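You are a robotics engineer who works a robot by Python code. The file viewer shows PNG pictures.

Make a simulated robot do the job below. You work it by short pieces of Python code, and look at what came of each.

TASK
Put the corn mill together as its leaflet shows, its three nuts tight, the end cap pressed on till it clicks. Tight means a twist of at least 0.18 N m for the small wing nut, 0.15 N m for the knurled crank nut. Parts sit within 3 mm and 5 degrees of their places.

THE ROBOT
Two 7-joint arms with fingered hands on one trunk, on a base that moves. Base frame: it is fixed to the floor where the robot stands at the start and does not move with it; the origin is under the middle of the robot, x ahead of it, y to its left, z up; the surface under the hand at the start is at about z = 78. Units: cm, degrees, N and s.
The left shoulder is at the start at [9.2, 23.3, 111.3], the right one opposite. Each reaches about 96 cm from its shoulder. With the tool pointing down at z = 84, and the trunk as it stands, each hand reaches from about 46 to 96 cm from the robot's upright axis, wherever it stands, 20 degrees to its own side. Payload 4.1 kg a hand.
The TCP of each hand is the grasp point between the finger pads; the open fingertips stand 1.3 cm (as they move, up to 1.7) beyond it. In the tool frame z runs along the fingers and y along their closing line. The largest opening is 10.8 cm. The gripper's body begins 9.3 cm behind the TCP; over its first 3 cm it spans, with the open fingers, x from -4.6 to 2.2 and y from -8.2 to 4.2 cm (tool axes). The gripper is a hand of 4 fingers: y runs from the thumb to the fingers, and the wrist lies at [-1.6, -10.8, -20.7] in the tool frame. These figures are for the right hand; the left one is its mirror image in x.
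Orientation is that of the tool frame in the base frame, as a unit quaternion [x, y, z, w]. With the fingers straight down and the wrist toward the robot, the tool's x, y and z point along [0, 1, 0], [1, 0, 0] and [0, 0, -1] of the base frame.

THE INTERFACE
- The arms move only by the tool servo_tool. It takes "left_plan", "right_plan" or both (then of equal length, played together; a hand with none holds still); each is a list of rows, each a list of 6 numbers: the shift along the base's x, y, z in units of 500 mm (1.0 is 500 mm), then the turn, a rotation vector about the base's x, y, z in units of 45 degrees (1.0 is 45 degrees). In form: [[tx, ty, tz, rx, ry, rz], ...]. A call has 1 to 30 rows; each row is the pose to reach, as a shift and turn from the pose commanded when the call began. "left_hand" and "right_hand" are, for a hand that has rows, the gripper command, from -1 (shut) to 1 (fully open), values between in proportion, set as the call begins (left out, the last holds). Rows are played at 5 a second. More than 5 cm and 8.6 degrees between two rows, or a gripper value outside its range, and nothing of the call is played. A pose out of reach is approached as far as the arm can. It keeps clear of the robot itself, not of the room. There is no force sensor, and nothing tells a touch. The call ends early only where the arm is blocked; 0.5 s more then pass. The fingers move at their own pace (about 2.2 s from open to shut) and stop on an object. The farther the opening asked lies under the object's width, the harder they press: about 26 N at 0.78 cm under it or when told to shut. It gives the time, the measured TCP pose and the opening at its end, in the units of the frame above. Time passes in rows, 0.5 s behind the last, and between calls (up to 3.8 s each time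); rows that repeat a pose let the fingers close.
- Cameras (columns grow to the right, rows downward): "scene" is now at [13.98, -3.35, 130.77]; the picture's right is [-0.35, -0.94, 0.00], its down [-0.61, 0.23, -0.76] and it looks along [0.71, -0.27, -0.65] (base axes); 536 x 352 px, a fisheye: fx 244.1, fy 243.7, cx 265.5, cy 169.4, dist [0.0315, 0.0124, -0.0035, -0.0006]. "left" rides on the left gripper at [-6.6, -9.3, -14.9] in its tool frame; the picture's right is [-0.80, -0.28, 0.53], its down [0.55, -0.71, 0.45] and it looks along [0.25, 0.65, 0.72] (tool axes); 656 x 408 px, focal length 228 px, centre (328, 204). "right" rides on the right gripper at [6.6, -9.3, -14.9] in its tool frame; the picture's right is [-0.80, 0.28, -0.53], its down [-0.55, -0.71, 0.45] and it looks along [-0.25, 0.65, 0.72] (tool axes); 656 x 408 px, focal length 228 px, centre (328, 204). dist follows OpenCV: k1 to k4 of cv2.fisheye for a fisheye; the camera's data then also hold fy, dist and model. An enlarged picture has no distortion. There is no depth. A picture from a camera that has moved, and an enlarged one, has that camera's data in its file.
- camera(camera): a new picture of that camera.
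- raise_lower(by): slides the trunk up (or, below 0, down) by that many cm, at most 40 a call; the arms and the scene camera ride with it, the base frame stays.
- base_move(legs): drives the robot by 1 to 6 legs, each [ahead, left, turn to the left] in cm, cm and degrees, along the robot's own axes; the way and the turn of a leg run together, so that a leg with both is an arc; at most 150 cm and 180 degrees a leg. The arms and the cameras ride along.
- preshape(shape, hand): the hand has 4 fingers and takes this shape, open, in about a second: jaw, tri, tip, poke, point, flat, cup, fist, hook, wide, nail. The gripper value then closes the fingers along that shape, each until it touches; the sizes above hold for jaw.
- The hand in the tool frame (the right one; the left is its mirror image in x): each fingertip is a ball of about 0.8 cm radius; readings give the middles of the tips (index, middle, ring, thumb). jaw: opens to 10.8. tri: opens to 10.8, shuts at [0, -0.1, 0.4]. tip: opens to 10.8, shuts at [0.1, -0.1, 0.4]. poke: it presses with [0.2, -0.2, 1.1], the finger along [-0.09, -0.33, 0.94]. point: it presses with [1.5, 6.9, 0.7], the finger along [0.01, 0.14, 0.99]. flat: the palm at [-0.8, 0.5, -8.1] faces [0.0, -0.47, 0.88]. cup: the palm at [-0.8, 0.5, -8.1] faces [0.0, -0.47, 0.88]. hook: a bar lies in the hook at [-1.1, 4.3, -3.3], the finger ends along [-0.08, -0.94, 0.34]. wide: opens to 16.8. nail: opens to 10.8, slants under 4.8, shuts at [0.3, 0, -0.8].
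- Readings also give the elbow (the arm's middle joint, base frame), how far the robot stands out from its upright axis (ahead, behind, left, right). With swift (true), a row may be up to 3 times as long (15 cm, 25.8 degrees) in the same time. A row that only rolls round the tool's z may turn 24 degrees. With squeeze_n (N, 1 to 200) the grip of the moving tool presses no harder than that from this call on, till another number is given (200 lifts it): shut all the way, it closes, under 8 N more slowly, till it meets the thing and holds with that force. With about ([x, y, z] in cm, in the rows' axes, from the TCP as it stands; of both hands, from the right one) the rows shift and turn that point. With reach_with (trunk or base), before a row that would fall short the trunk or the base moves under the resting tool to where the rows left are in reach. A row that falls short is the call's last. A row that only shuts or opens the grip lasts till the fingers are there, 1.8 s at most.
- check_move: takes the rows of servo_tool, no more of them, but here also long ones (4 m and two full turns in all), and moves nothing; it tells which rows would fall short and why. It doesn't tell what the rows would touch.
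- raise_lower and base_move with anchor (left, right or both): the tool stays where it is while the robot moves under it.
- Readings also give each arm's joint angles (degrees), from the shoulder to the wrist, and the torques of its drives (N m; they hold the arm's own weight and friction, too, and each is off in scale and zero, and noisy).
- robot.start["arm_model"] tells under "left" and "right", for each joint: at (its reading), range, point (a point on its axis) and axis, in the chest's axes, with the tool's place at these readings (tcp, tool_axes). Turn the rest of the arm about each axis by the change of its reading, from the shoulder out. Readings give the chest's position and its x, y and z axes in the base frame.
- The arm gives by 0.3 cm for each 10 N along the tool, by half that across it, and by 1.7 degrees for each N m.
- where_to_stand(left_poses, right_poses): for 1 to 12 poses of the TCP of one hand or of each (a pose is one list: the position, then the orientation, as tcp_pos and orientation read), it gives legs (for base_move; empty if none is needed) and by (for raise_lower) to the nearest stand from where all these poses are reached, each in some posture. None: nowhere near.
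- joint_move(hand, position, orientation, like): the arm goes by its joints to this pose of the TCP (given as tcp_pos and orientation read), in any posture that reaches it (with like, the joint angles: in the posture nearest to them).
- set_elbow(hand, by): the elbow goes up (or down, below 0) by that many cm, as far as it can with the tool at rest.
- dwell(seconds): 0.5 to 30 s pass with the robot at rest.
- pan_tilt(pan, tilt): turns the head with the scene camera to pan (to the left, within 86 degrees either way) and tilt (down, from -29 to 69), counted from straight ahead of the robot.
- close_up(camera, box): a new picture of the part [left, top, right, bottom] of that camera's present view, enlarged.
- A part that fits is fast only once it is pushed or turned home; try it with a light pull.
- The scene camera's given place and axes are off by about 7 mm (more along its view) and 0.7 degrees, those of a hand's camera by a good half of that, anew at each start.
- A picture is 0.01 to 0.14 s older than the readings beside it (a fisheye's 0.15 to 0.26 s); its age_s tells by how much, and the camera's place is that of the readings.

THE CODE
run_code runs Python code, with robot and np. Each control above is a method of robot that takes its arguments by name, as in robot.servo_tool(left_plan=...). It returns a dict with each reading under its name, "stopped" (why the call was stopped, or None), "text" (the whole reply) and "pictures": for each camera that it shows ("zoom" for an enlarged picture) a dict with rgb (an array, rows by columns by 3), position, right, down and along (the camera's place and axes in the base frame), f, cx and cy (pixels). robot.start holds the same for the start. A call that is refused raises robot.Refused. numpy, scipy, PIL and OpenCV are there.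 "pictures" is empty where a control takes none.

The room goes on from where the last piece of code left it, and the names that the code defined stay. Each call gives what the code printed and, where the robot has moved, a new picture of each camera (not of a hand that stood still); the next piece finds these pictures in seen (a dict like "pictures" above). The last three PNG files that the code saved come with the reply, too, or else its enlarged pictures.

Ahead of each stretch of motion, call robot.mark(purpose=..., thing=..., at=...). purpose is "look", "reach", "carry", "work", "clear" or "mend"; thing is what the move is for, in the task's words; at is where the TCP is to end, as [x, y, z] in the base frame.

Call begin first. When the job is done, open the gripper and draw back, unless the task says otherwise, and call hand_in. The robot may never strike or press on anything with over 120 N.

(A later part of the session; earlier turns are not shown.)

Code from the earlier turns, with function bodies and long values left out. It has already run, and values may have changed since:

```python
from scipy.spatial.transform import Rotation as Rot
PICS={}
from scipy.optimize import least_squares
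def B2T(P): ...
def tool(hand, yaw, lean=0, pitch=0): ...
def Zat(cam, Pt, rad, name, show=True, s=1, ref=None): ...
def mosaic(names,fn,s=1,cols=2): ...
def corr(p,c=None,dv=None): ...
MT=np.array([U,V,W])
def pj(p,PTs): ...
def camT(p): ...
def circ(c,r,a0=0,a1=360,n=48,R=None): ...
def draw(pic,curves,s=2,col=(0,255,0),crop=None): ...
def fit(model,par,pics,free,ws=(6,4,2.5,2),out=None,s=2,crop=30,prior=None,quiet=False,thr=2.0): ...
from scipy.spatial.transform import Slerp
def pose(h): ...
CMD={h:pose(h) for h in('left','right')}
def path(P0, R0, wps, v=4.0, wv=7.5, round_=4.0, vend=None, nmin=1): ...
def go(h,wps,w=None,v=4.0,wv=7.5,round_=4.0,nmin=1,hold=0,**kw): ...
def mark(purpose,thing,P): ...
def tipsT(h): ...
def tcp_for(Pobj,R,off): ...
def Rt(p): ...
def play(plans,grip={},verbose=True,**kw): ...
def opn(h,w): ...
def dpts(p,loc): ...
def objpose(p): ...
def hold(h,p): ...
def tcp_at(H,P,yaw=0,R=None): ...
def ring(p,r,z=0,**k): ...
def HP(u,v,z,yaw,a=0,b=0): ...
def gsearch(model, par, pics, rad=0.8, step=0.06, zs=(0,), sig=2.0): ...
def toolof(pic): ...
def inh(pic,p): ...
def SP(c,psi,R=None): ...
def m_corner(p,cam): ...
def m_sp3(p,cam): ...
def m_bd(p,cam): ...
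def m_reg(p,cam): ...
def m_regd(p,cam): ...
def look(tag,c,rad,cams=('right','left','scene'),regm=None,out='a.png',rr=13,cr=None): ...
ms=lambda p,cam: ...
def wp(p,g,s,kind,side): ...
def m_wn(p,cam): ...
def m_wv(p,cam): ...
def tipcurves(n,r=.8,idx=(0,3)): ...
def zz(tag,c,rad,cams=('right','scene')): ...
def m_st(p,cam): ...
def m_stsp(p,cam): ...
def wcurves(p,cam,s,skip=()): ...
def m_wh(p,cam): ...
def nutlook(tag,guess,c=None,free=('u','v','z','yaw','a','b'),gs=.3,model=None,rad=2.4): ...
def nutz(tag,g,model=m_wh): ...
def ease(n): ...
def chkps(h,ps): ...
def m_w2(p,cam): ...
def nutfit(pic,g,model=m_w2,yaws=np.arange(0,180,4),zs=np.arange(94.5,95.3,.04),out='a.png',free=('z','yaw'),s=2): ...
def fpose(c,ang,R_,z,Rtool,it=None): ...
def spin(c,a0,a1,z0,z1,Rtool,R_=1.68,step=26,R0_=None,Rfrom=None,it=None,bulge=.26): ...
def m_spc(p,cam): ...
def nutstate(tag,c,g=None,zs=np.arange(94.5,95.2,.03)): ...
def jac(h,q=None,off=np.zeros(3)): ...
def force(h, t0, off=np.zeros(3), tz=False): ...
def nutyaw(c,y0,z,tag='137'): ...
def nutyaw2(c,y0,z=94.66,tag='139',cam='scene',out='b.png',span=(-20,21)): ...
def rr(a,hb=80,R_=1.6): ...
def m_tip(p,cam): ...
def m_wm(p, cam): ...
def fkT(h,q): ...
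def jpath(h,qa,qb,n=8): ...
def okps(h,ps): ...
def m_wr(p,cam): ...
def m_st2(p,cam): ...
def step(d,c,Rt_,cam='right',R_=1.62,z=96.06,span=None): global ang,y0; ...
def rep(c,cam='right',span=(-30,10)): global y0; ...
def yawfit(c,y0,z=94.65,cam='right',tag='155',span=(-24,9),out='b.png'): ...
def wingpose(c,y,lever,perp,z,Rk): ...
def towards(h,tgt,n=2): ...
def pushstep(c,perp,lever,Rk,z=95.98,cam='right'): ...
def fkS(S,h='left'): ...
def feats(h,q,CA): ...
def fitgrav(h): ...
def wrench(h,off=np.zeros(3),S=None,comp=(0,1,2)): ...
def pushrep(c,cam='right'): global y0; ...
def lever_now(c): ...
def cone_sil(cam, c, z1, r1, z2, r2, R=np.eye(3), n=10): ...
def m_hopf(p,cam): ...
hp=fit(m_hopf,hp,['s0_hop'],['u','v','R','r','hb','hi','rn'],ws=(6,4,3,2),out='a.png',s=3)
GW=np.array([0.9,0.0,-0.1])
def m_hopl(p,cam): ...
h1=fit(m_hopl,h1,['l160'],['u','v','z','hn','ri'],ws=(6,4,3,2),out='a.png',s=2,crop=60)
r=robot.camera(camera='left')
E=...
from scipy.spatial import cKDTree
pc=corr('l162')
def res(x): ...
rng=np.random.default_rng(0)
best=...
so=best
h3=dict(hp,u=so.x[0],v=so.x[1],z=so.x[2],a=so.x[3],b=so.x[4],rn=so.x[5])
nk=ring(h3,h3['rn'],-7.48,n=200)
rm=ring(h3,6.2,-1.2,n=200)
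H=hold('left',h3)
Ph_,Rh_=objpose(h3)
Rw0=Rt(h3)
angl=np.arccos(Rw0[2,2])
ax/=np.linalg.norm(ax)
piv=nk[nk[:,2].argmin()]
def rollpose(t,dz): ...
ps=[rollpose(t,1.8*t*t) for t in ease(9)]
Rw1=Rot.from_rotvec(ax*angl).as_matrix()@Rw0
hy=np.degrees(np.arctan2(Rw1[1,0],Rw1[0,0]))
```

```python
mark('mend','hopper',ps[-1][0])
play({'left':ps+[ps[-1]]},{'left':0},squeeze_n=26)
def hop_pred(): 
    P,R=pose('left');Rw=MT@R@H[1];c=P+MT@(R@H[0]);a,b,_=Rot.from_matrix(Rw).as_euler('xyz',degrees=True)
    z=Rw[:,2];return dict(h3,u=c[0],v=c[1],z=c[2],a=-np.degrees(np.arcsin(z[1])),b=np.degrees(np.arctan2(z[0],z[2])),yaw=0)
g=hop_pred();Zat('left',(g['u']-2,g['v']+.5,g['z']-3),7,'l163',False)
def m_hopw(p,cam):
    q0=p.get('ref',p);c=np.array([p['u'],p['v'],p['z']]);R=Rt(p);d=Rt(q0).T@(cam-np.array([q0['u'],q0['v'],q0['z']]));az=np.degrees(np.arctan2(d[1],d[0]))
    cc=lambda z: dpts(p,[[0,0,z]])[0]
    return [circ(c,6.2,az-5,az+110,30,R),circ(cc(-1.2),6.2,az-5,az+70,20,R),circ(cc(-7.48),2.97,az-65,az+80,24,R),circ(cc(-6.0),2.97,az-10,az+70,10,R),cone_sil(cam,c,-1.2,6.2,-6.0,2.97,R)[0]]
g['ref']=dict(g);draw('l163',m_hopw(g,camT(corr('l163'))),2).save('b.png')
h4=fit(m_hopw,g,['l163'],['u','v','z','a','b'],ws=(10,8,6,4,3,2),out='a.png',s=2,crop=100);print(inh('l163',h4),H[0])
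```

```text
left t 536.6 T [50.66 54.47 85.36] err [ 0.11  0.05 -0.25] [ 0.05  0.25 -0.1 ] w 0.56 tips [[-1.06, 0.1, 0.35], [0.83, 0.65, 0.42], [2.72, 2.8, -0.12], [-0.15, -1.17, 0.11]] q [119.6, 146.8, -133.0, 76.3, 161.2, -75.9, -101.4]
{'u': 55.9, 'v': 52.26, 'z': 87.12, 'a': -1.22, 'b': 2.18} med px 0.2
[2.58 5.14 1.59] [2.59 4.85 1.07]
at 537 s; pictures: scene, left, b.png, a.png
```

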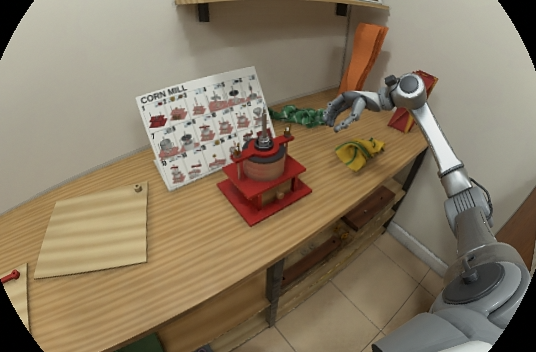

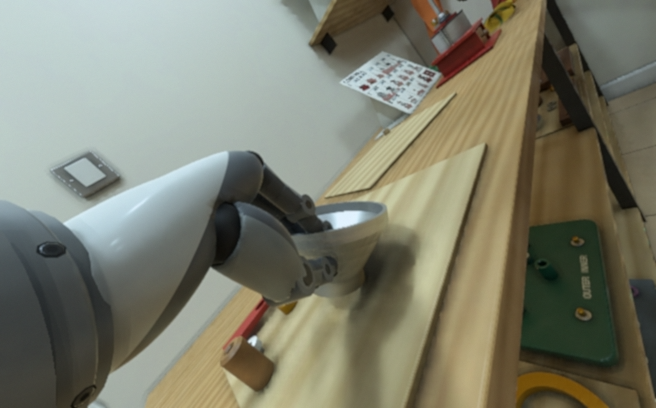

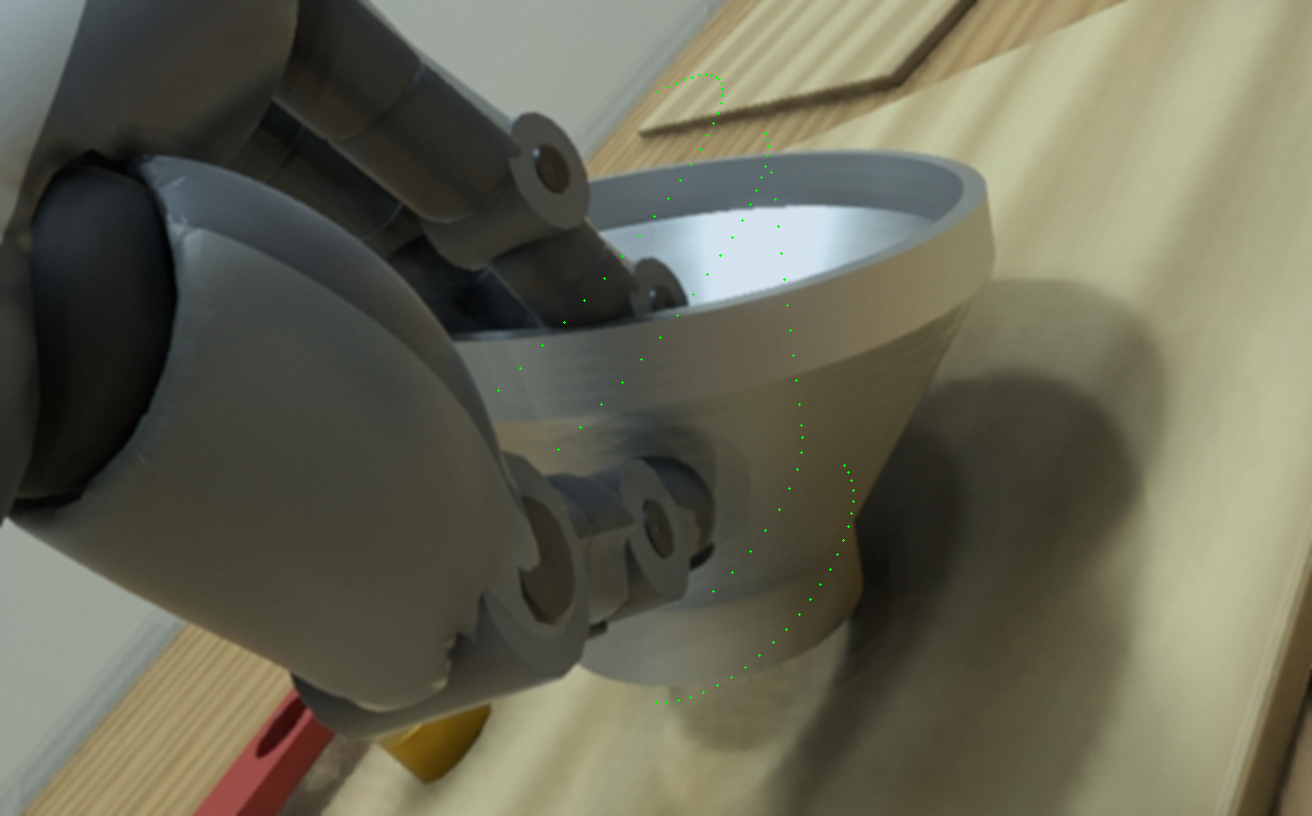

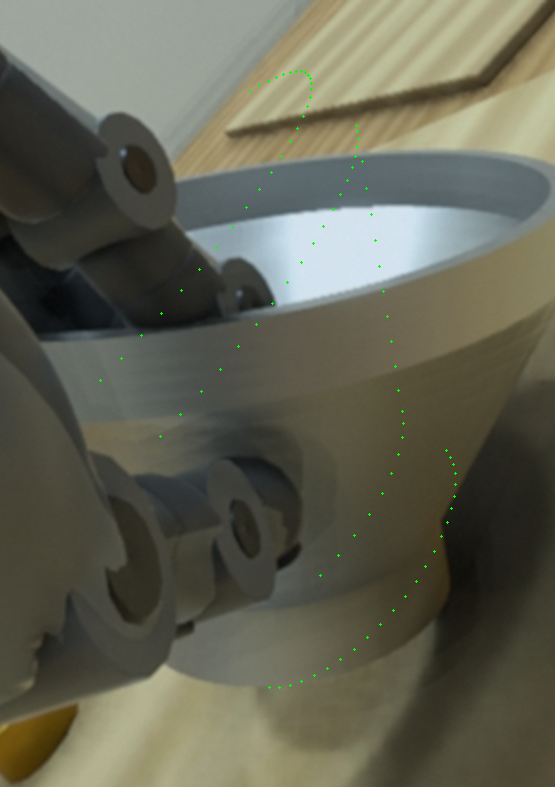

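```python
def hopfit(pic,E,x0,s=2,n=30):
    pc=corr(pic)
    def res(x):
        p=dict(u=x[0],v=x[1],z=x[2],a=x[3],b=x[4]);out=[]
        for k,(r_,z_) in dict(top=(6.2,0),band=(6.2,-1.2),neck=(2.97,-7.48),neckt=(2.97,-6.0)).items():
            if k in E: out+=list(cKDTree(pj(pc,ring(p,r_,z_,n=1500))).query(np.array(E[k])/s)[0])
        return np.array(out)
    best=None;x0=np.array(x0,float);lim=np.array([5,5,4,55,55])
    for k in range(n):
        so=least_squares(res,x0+np.clip(rng.normal(size=5),-2,2)*[1.2,1.2,.8,16,16],bounds=(x0-lim,x0+lim),x_scale=[.2,.2,.2,2,2],diff_step=2e-4)
        if best is None or so.cost<best.cost: best=so
    x=best.x;h=dict(hp,u=x[0],v=x[1],z=x[2],a=x[3],b=x[4],yaw=0);print(x,np.abs(best.fun).mean())
    draw(pic,[ring(h,6.2,0,n=80),ring(h,6.2,-1.2,n=80),ring(h,2.97,-7.48,n=40),ring(h,2.97,-6.0,n=40)],2).save('a.png')
    nk=ring(h,2.97,-7.48,n=200);rm=ring(h,6.2,-1.2,n=200);print('lowest neck',nk[nk[:,2].argmin()],'axis',Rt(h)[:,2],np.degrees(np.arccos(Rt(h)[2,2])),'lowest rim',rm[rm[:,2].argmin()]);return h
E=dict(top=[(590,182),(700,162),(800,152),(900,151),(960,163),(987,188),(975,212),(920,250),(830,281),(700,314),(560,335),(460,341)],band=[(995,262),(980,288),(900,337),(800,372),(650,405),(500,423)],neck=[(863,595),(840,632),(770,669),(680,686),(620,683),(582,667)],neckt=[(855,530),(820,566),(750,592),(690,607)])
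h5=hopfit('l163',E,[53,50,86,20,-20]);T_=tipsT('left');print(T_,(T_-[h5['u'],h5['v'],h5['z']])@Rt(h5),wrench('left'))
```

```text
[ 53.58  49.91  86.26  27.23 -18.25] 0.7841462325805642
lowest neck [54.33 51.21 78.35] axis [-0.28 -0.46  0.84] 32.38862679267973 lowest rim [51.12 46.03 81.93]
[[50.08 53.57 85.04]
 [51.79 54.44 85.45]
 [54.08 54.5  87.25]
 [49.99 55.09 84.6 ]] [[-3.71  3.23 -1.73]
 [-1.95  3.93 -2.26]
 [ 0.78  4.45 -1.4 ]
 [-3.93  4.4  -2.77]] (array([-0.01, -0.55,  1.53]), array([ 1.12, -2.15,  0.6 ,  0.06,  0.24, -0.15,  0.1 ]))
at 537 s; pictures: a.png
```

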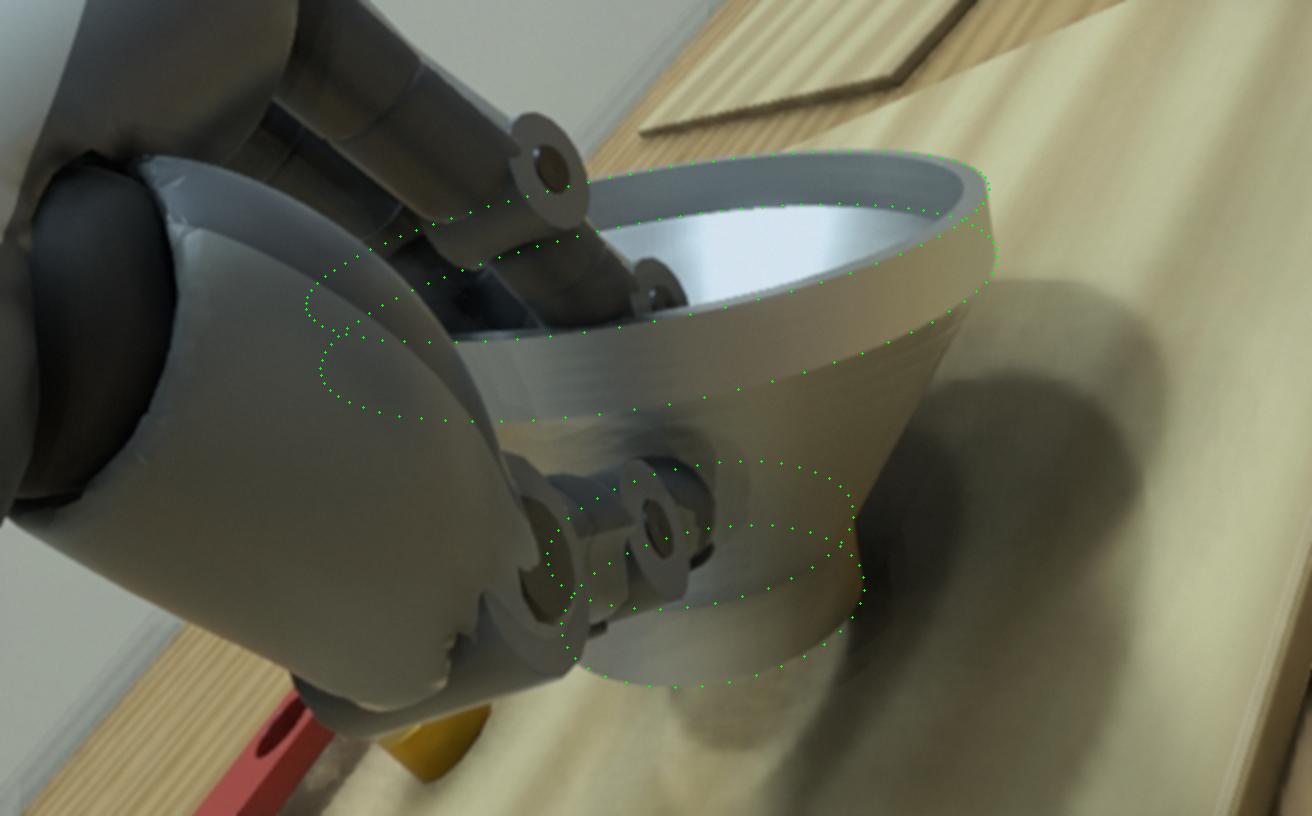

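```python
for k in ('l55','l56','r57m','r58m','r59m','r60m','l8','r9','r6','l160','l161','l163'):
    if k in PICS: S=PICS[k]['state'];print(k,S['left_shape'],S['left_width'],B2T(S['left_tcp_pos']),*wrench('left',S=S))
mosaic([n for n in ('l55','l56','r57m','r57','s57','s57m','r58m','s58m') if n in PICS],'a.png',cols=3)
```

```text
l55 wide 15.68 [88.41 15.4  89.89] [ 0.42  0.02 -0.3 ] [-0.3   0.27 -0.13  0.19 -0.09  0.05 -0.03]
l56 wide 10.56 [88.41 15.56 83.31] [ 2.43 -1.88 -4.28] [-1.43 -1.74 -1.79  0.24  0.    0.   -0.04]
r57m wide 10.57 [ 63.25 -43.82 102.08] [ 0.44 -0.41  1.94] [ 1.69  0.    0.41 -0.35 -0.49  0.17 -0.03]
r58m wide 10.57 [ 63.11 -44.    92.09] [-0.16  0.35  2.74] [ 2.03  0.25  1.06 -0.08 -0.41  0.09  0.03]
r59m wide 10.57 [ 63.3  -43.91  91.09] [-0.05  0.54  1.83] [ 1.7  -0.24  0.19 -0.09 -0.32 -0.01 -0.03]
l8 wide 10.38 [55.92 37.19 90.  ] [-0.26  0.07  0.76] [ 0.06 -0.23 -0.07 -0.43  0.08 -0.1   0.01]
r9 wide 10.54 [ 46.2  -43.39  83.18] [-0.01  0.97  2.86] [ 0.57  0.46  1.32  0.33 -0.2   0.12  0.03]
r6 wide 13.18 [55.78 38.   90.12] [-0.1  -0.17 -0.61] [-0.22 -0.61 -0.07  0.04 -0.01 -0.01  0.03]
l160 wide 14.47 [54.15 52.24 88.3 ] [0.45 0.01 0.21] [ 0.61 -0.44 -0.17 -0.45  0.08  0.09 -0.01]
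l161 wide 4.28 [54.4  52.16 87.47] [-0.06  0.09  0.65] [ 0.33 -0.43  0.06 -0.41  0.09 -0.04 -0.05]
l163 wide 0.56 [50.66 54.47 85.36] [-0.01 -0.55  1.53] [ 1.12 -2.15  0.6   0.06  0.24 -0.15  0.1 ]
at 537 s; pictures: a.png
```

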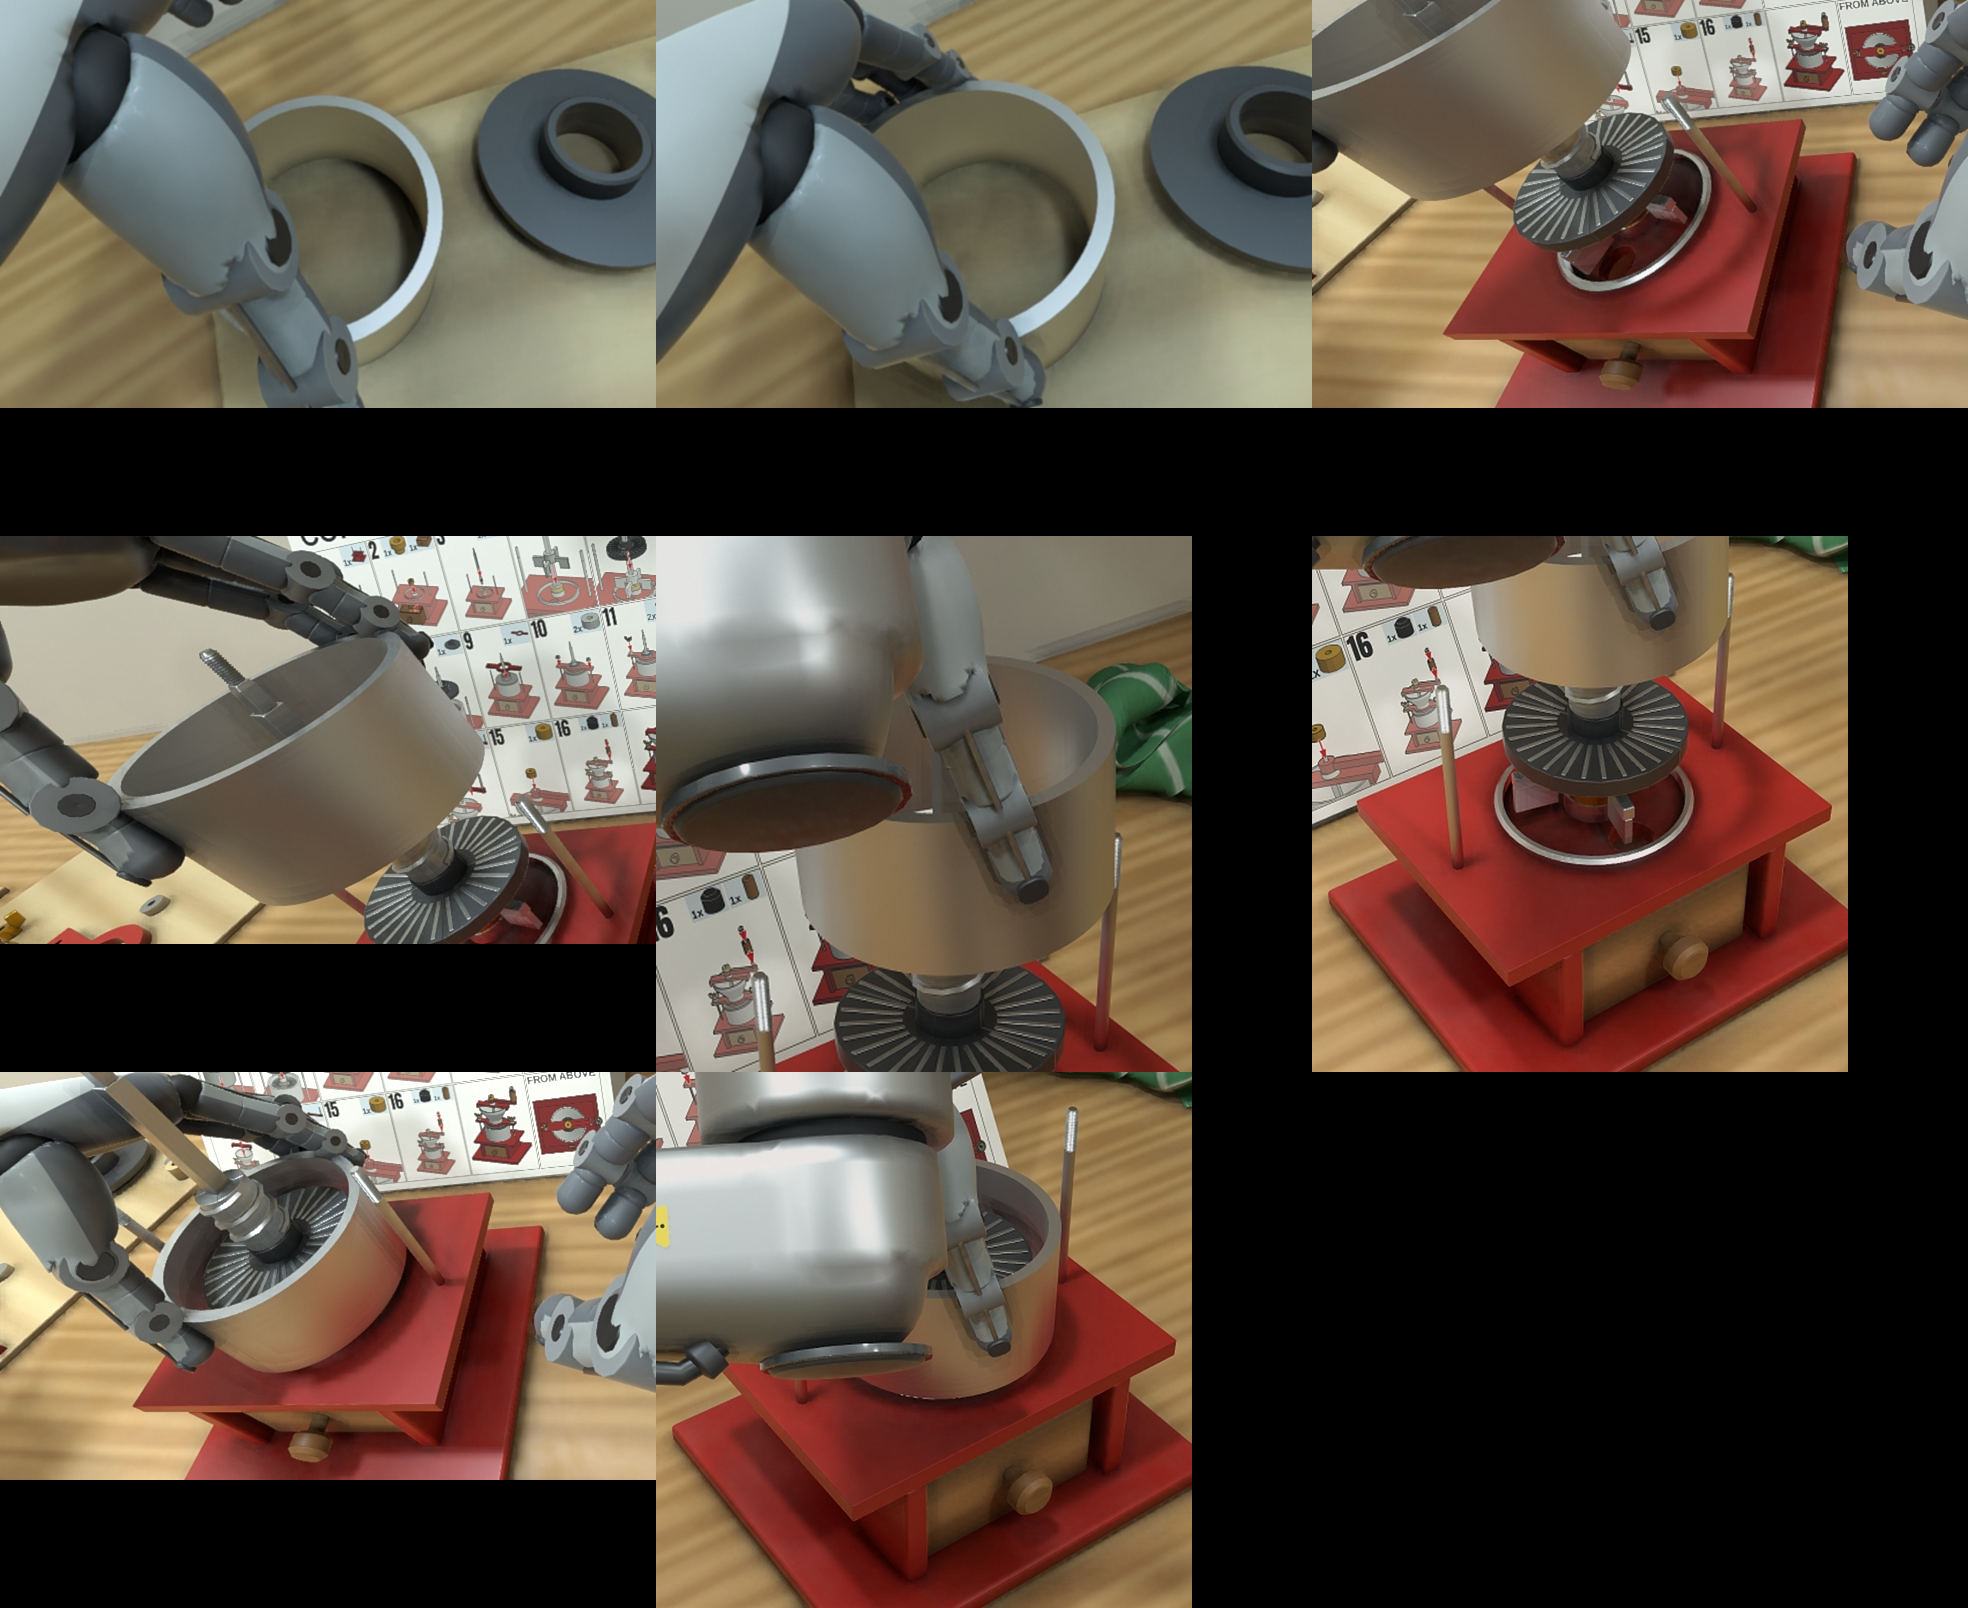

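```python
nk=ring(h5,2.97,-7.48,n=400);piv=nk[nk[:,2].argmin()].copy();Rw0=Rt(h5);ax=np.cross(Rw0[:,2],[0,0,1.]);angl=np.arccos(Rw0[2,2]);ax/=np.linalg.norm(ax)
P0,R0=CMD['left'];Gt=np.array([-0.2,-0.45,0.3]);G0=pose('left')[0]+MT@(R0@Gt);print(G0,piv)
Gs=[piv+Rot.from_rotvec(ax*angl*t).apply(G0-piv) for t in ease(8)];print(Gs[-1],piv+Rot.from_rotvec(ax*angl).apply(np.array([h5['u'],h5['v'],h5['z']])-piv))
for yw,pi_ in ((-52,34),(-52,28),(-60,28),(-48,25)):
    R1=tool('left',yw,0,pi_);sl=Slerp([0,1],Rot.from_matrix([R0,R1]))
    ps=[(tcp_for(G+(P0-pose('left')[0])*(1-t),sl(t).as_matrix(),Gt),sl(t).as_matrix()) for G,t in zip(Gs,ease(8)/1.0000001)];print(yw,pi_,okps('left',ps))
```

```text
[50.41 54.51 84.84] [54.38 51.18 78.35]
[52.16 57.38 83.41] [55.91 53.73 85.83]
-52 34 (True, 'every row is in reach')
-52 28 (True, 'every row is in reach')
-60 28 (True, 'every row is in reach')
-48 25 (True, 'every row is in reach')
at 537 s; pictures: scene
```

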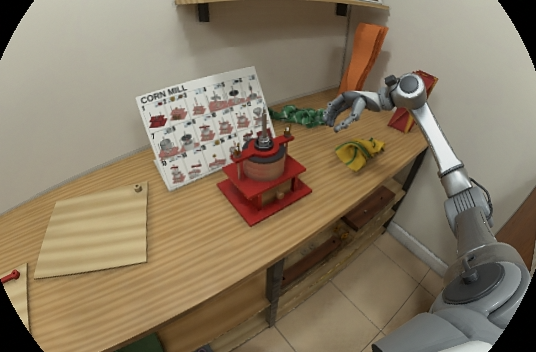

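```python
R1=tool('left',-50,0,32);sl=Slerp([0,1],Rot.from_matrix([R0,R1]));off=P0-pose('left')[0]
ps=[(tcp_for(G+off,sl(t).as_matrix(),Gt),sl(t).as_matrix()) for G,t in zip(Gs,ease(8)/1.0000001)]
mark('mend','hopper',ps[-1][0]);play({'left':ps+[ps[-1]]},squeeze_n=14)
Zat('left',(54,54,83),7,'l164',False)
g=dict(h5,u=55.9,v=53.7,z=85.9,a=0,b=0)
draw('l164',[ring(g,6.2,0,n=80),ring(g,6.2,-1.2,n=80),ring(g,2.97,-7.48,n=40),ring(g,2.97,-6.0,n=40)],2).save('a.png');print(wrench('left'))
```

```text
left t 538.9 T [52.37 57.29 84.13] err [ 0.03  0.01 -0.02] [-0.21  0.1   0.13] w 0.19 tips [[-0.92, 0.16, 0.38], [1.02, 0.36, 0.44], [2.82, 2.16, -0.01], [0.05, -1.36, 0.24]] q [134.2, 143.5, -138.3, 62.4, 152.4, -85.6, -94.8]
(array([-0.57, -0.97, -2.52]), array([ 0.74, -0.69, -1.27,  0.05, -0.51, -0.27, -0.02]))
at 539 s; pictures: scene, left, a.png
```

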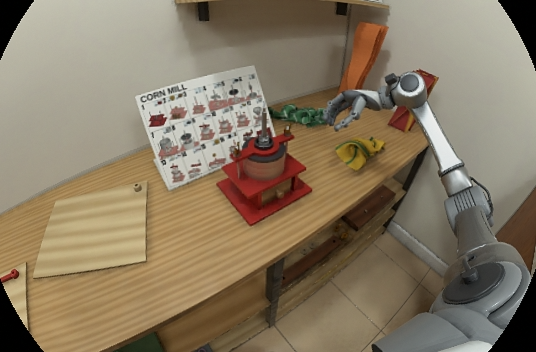

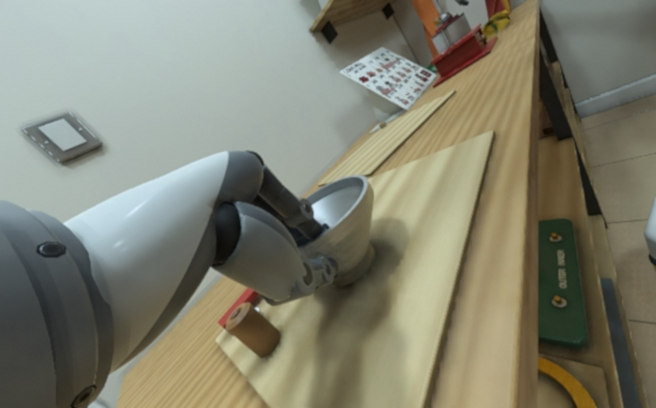

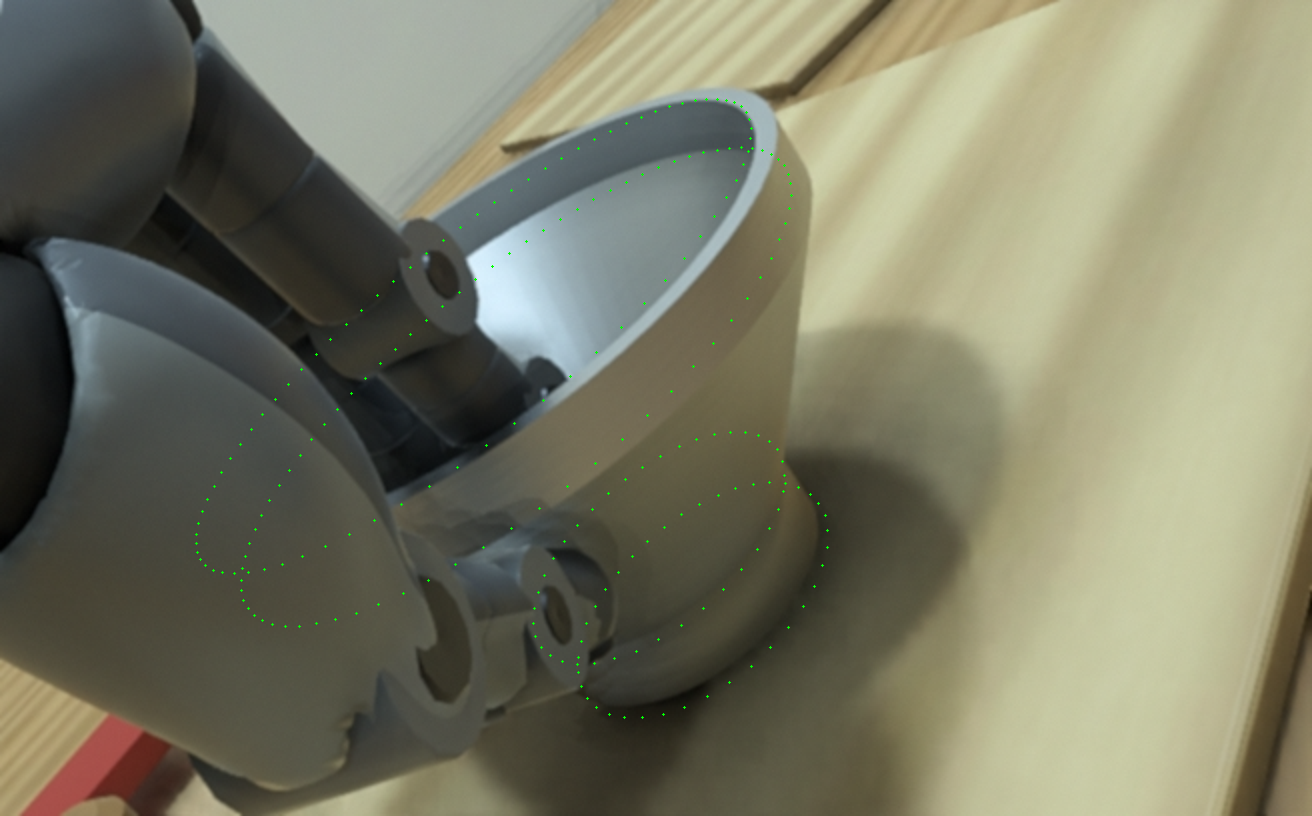

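```python
g=dict(g,u=55.5,v=53.5,z=86.0);g['ref']=dict(g)
g=gsearch(m_hopw,g,['l164'],rad=.8,step=.06);h6=fit(m_hopw,g,['l164'],['u','v','a','b'],ws=(8,6,4,3,2),out='b.png',s=2,crop=100)
P0,R0=CMD['left'];opn('left',6.0)
Pw=P0+MT@(R0@np.array([0,0.2,-4.6]));print(Pw)
go('left',[(Pw,R0)],v=1.6)
Zat('left',(55.5,53.5,83),8,'l165',False)
g=dict(h6,a=0,b=0,z=86.05);g['ref']=dict(g);g=gsearch(m_hopw,g,['l165'],rad=.8,step=.06);h7=fit(m_hopw,g,['l165'],['u','v','z'],ws=(8,6,4,3,2),out='a.png',s=2,crop=200)
```

```text
{'u': 55.63, 'v': 53.56, 'a': 1.53, 'b': -3.29} med px 0.19
left t 541.0 T [52.39 57.25 84.11] err [ 0.06 -0.04 -0.04] [-0.01  0.05  0.04] w 6.3 tips [[-0.92, 3.63, 0.34], [0.94, 3.82, 0.39], [2.77, 4.62, 0.03], [0.34, -4.04, 0.29]] q [134.2, 143.6, -138.4, 62.5, 152.3, -85.5, -94.9]
[50.88 59.02 88.16]
left t 542.4 T [50.85 59.17 88.14] err [-0.02  0.14 -0.02] [-0.01  0.05  0.04] w 6.04 tips [[-0.92, 3.63, 0.34], [0.94, 3.82, 0.39], [2.74, 3.91, 0.05], [0.41, -3.8, 0.28]] q [129.3, 142.5, -131.4, 61.2, 153.2, -89.6, -92.5]
{'u': 55.94, 'v': 54.06, 'z': 86.01} med px 0.14
at 542 s; pictures: scene, left, b.png, a.png
```

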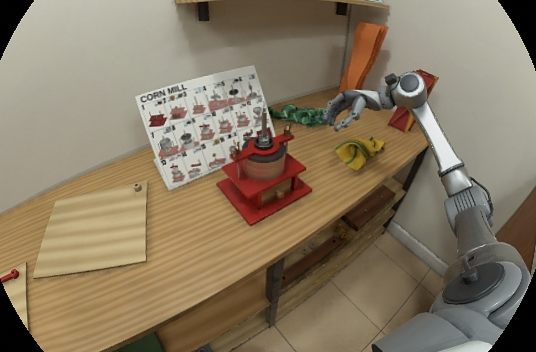

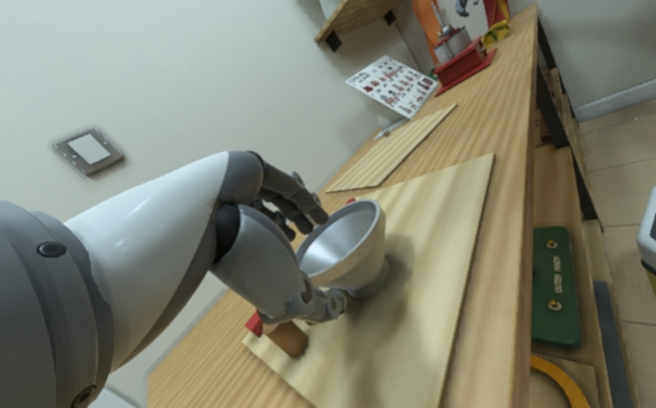

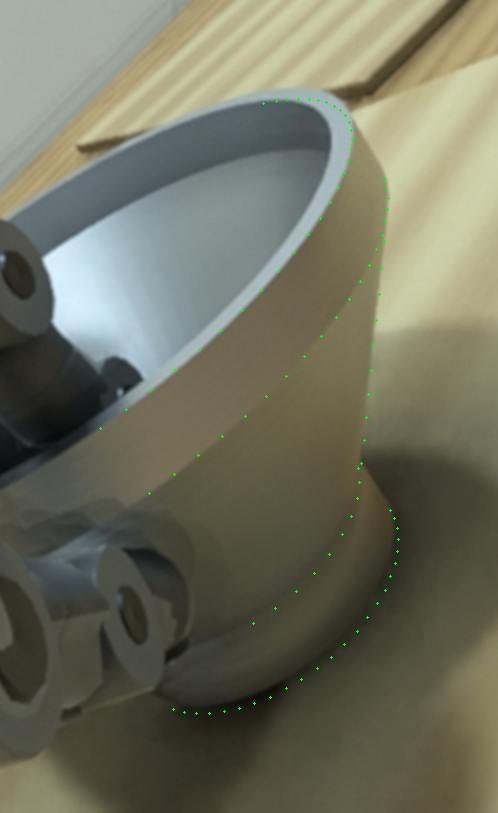

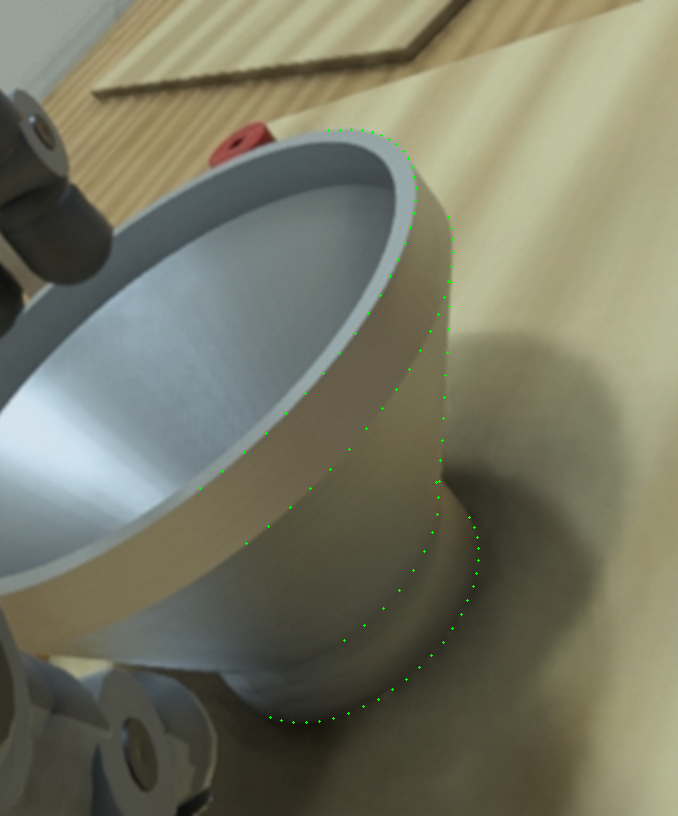

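```python
RH=tool('left',-48,4,2)
PH=tcp_for([55.94,54.06,86.06-1.6],RH,GW);print(PH)
P0,R0=CMD['left']
wps=[(P0+[.3,-.3,2.2],tool('left',-49,1,22)),(PH+[-.8,.9,5.6],tool('left',-48,3,8)),(PH+[0,0,2.8],RH)]
ps=path(P0,R0,wps,v=1.6,wv=4.5,round_=2);print(len(ps),okps('left',ps))
mark('reach','hopper',PH);play({'left':ps+[ps[-1]]},{'left':14.2})
Zat('left',(55.9,54.06,85),8.5,'l166',False)
h8=gsearch(m_hopl,dict(h1,u=55.94,v=54.06,z=86.06),['l166'],rad=.6,step=.05)
h8=fit(m_hopl,h8,['l166'],['u','v','z'],ws=(6,4,3,2),out='a.png',s=2,crop=160);print(inh('l166',h8),toolof('l166')[0])
```

```text
[55.27 53.45 84.42]
10 (True, 'every row is in reach')
left t 544.9 T [55.35 53.53 87.15] err [ 0.08  0.08 -0.07] [ 0.02 -0.15  0.22] w 14.29 tips [[-0.88, 7.81, -0.71], [0.9, 7.92, -0.77], [2.82, 7.93, -1.05], [1.04, -7.96, -0.55]] q [103.9, 131.3, -121.8, 90.2, 139.4, -64.0, -70.7]
{'u': 55.74, 'v': 54.12, 'z': 85.98} med px 0.24
[ 0.77 -0.16  1.05] [55.3  53.56 87.09]
at 545 s; pictures: scene, left, a.png
```

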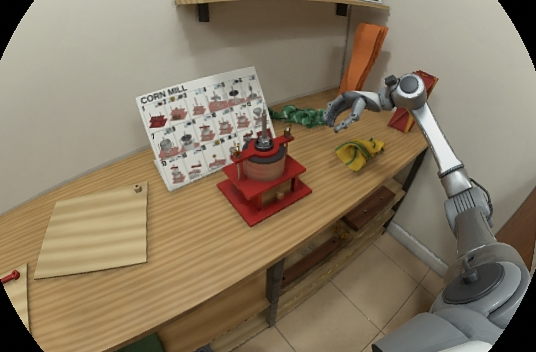

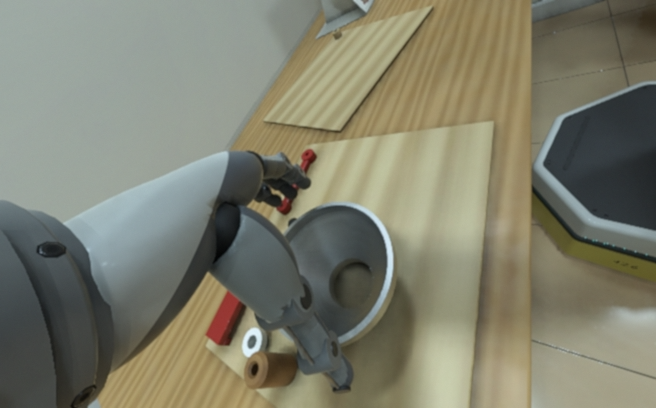

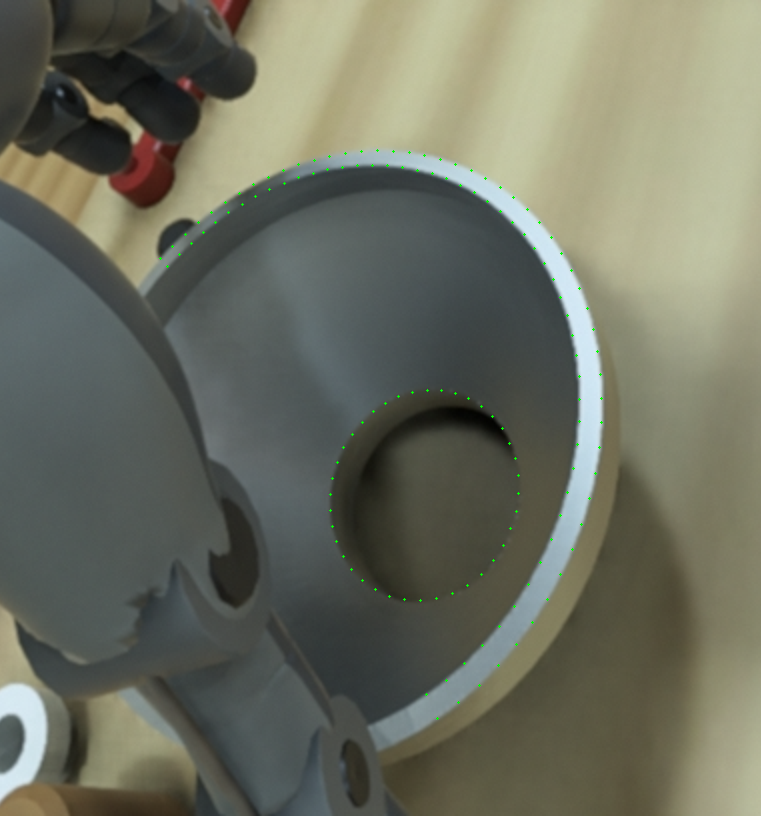

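```python
P0,R0=CMD['left'];P1=P0+MT@(R0@np.array([-0.13,-0.13,2.8]))
go('left',[(P1,R0)],v=1.0)
play({'left':[CMD['left']]*5},{'left':11.3},squeeze_n=15);print(wrench('left'))
Zat('left',(55.8,54.1,85),8.5,'l167',False)
h9=fit(m_hopl,gsearch(m_hopl,dict(h8,a=0,b=0),['l167'],rad=.6,step=.05),['l167'],['u','v','z','a','b'],ws=(6,4,3,2),out='a.png',s=2,crop=260);print(inh('l167',h9))
```

```text
left t 546.2 T [55.06 53.24 84.32] err [ 0.05 -0.02 -0.12] [ 0.02 -0.15  0.22] w 14.29 tips [[-0.88, 7.81, -0.71], [0.9, 7.92, -0.77], [2.82, 7.93, -1.05], [1.04, -7.96, -0.55]] q [105.2, 130.4, -127.1, 90.0, 140.9, -60.7, -73.8]
left t 548.3 T [54.99 53.3  84.62] err [-0.01  0.04  0.18] [-0.08 -0.21  0.22] w 11.73 tips [[-0.97, 6.84, 0.08], [1.04, 6.6, 0.26], [2.8, 6.45, -0.03], [0.81, -6.57, -0.07]] q [105.2, 130.5, -127.0, 89.9, 141.0, -60.9, -73.8]
(array([-0.16, -0.36, -3.14]), array([-0.61,  0.06, -1.17,  0.33, -0.14, -0.1 , -0.04]))
{'u': 55.79, 'v': 54.07, 'z': 86.03, 'a': 0.36, 'b': 0.25} med px 0.23
[ 0.96  0.04 -1.6 ]
at 548 s; pictures: scene, left, a.png
```

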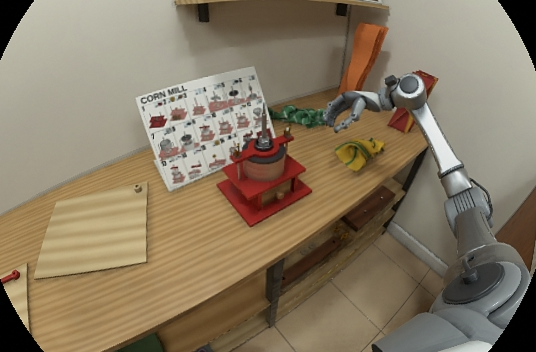

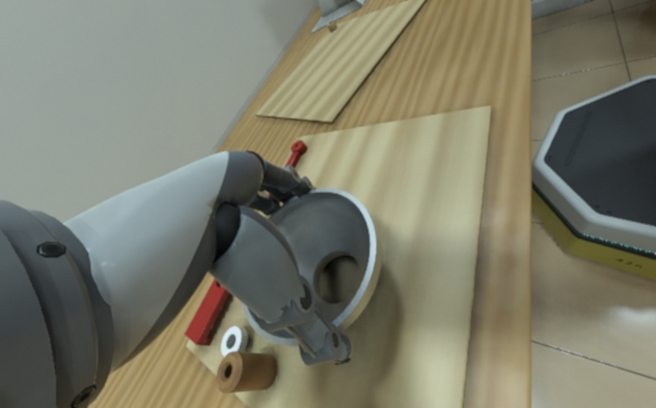

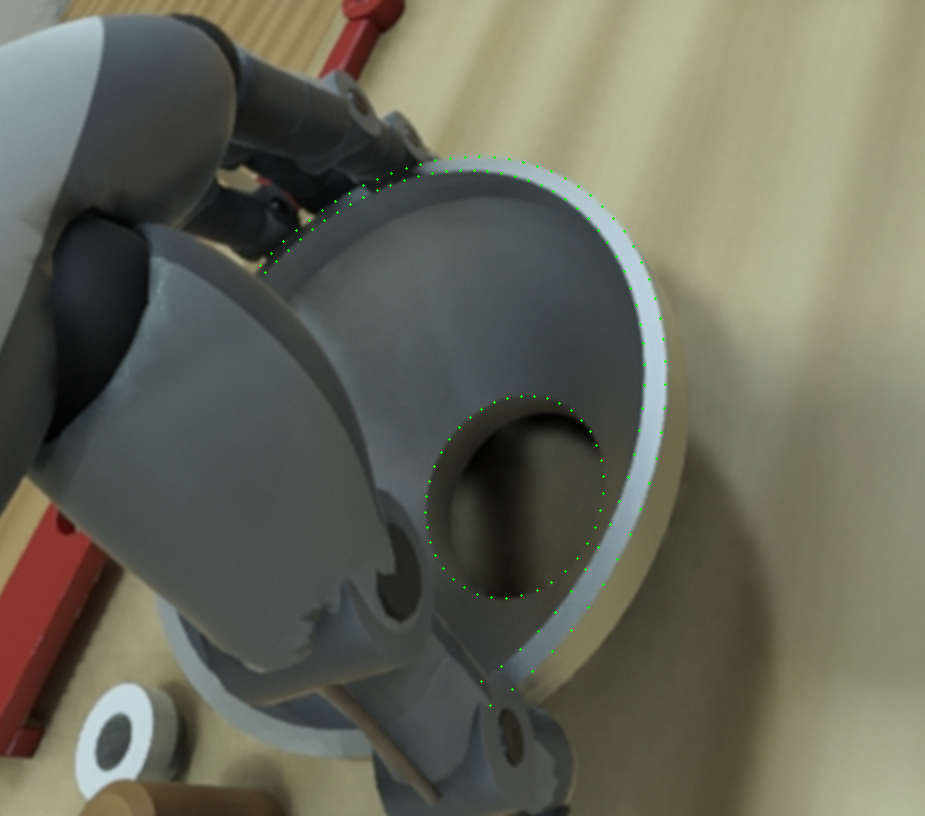

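```python
mark('carry','hopper',[63.5,-43.5,100.0])
P1,R0=CMD['left']
go('left',[(P1+[0,0,1.7],R0)],v=.45,hold=2);print(wrench('left'))
Zat('left',(55.8,54.1,86.5),8.5,'l168',False)
h10=fit(m_hopl,gsearch(m_hopl,dict(h9,z=87.2),['l168'],rad=.5,step=.06,zs=np.arange(-1.2,.6,.15)),['l168'],['u','v','z','a','b'],ws=(6,4,3,2),out='a.png',s=2,crop=260);print(inh('l168',h10))
```

```text
left t 550.4 T [55.08 53.5  86.07] err [ 0.07  0.24 -0.07] [ 0.02 -0.15  0.22] w 11.61 tips [[-0.95, 6.73, 0.11], [1.04, 6.6, 0.26], [2.8, 6.45, -0.03], [0.81, -6.57, -0.07]] q [103.8, 131.3, -123.3, 90.7, 139.9, -62.6, -71.8]
(array([-0.14,  0.05,  2.48]), array([ 0.69,  0.19,  0.64, -0.3 ,  0.17,  0.01,  0.04]))
{'u': 55.79, 'v': 54.13, 'z': 87.49, 'a': 3.72, 'b': -2.59} med px 0.25
[ 0.92  0.04 -1.52]
at 550 s; pictures: scene, left, a.png
```

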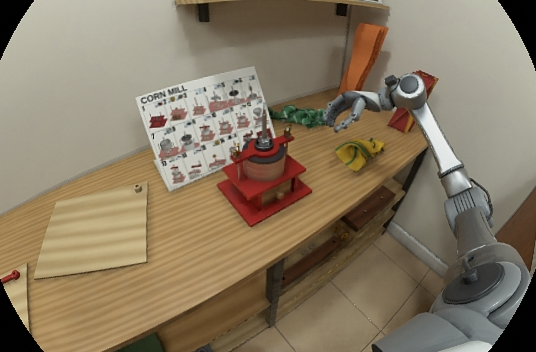

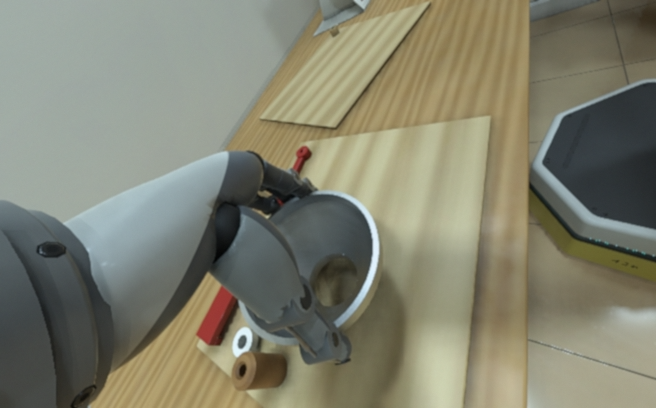

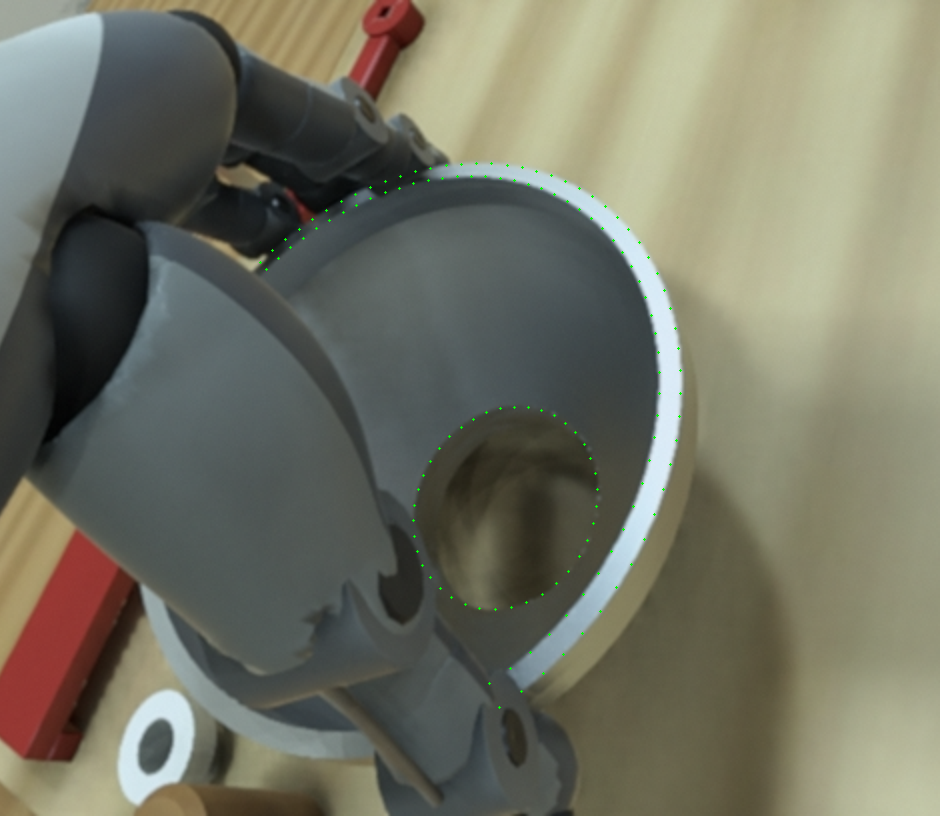

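```python
Zat('left',(55.8,54.1,86.5),8.5,'l169',False)
h11=fit(m_hopl,h10,['l169'],['u','v','z','a','b'],ws=(6,4,3,2));print(inh('l169',h11))
Pt,Rtl=toolof('l169');Pn,Rn=objpose(dict(h11,yaw=0));H=(Rtl.T@((Pn-Pt)@MT),Rtl.T@Rn)
CC=np.array([63.51,-43.45]);P0,R0=CMD['left']
cands=[]
for hy in (0,-12,12):
  for um in (66,69):
    Ph,Rh=HP(CC[0],CC[1],114.6,hy)
    wps=[(P0+[.5,-1,7],R0),(np.array([um-2,22,99.]),tool('left',-45)),(np.array([um,-12,107.]),tool('left',-40)),(Ph+[0,7,.3],Rh),(Ph,Rh)]
    ps=path(P0,R0,wps,v=4.3,round_=4);ok=okps('left',ps);print(hy,um,len(ps),ok);cands.append(ps)
```

```text
{'u': 55.79, 'v': 54.13, 'z': 87.49, 'a': 3.72, 'b': -2.6} med px 0.27
[ 0.92  0.04 -1.52]
0 66 27 (True, 'every row is in reach')
0 69 28 (True, 'every row is in reach')
-12 66 27 (True, 'every row is in reach')
-12 69 28 (True, 'every row is in reach')
12 66 27 (True, 'every row is in reach')
12 69 28 (True, 'every row is in reach')
at 550 s; pictures: scene, 1920_zoom.png
```

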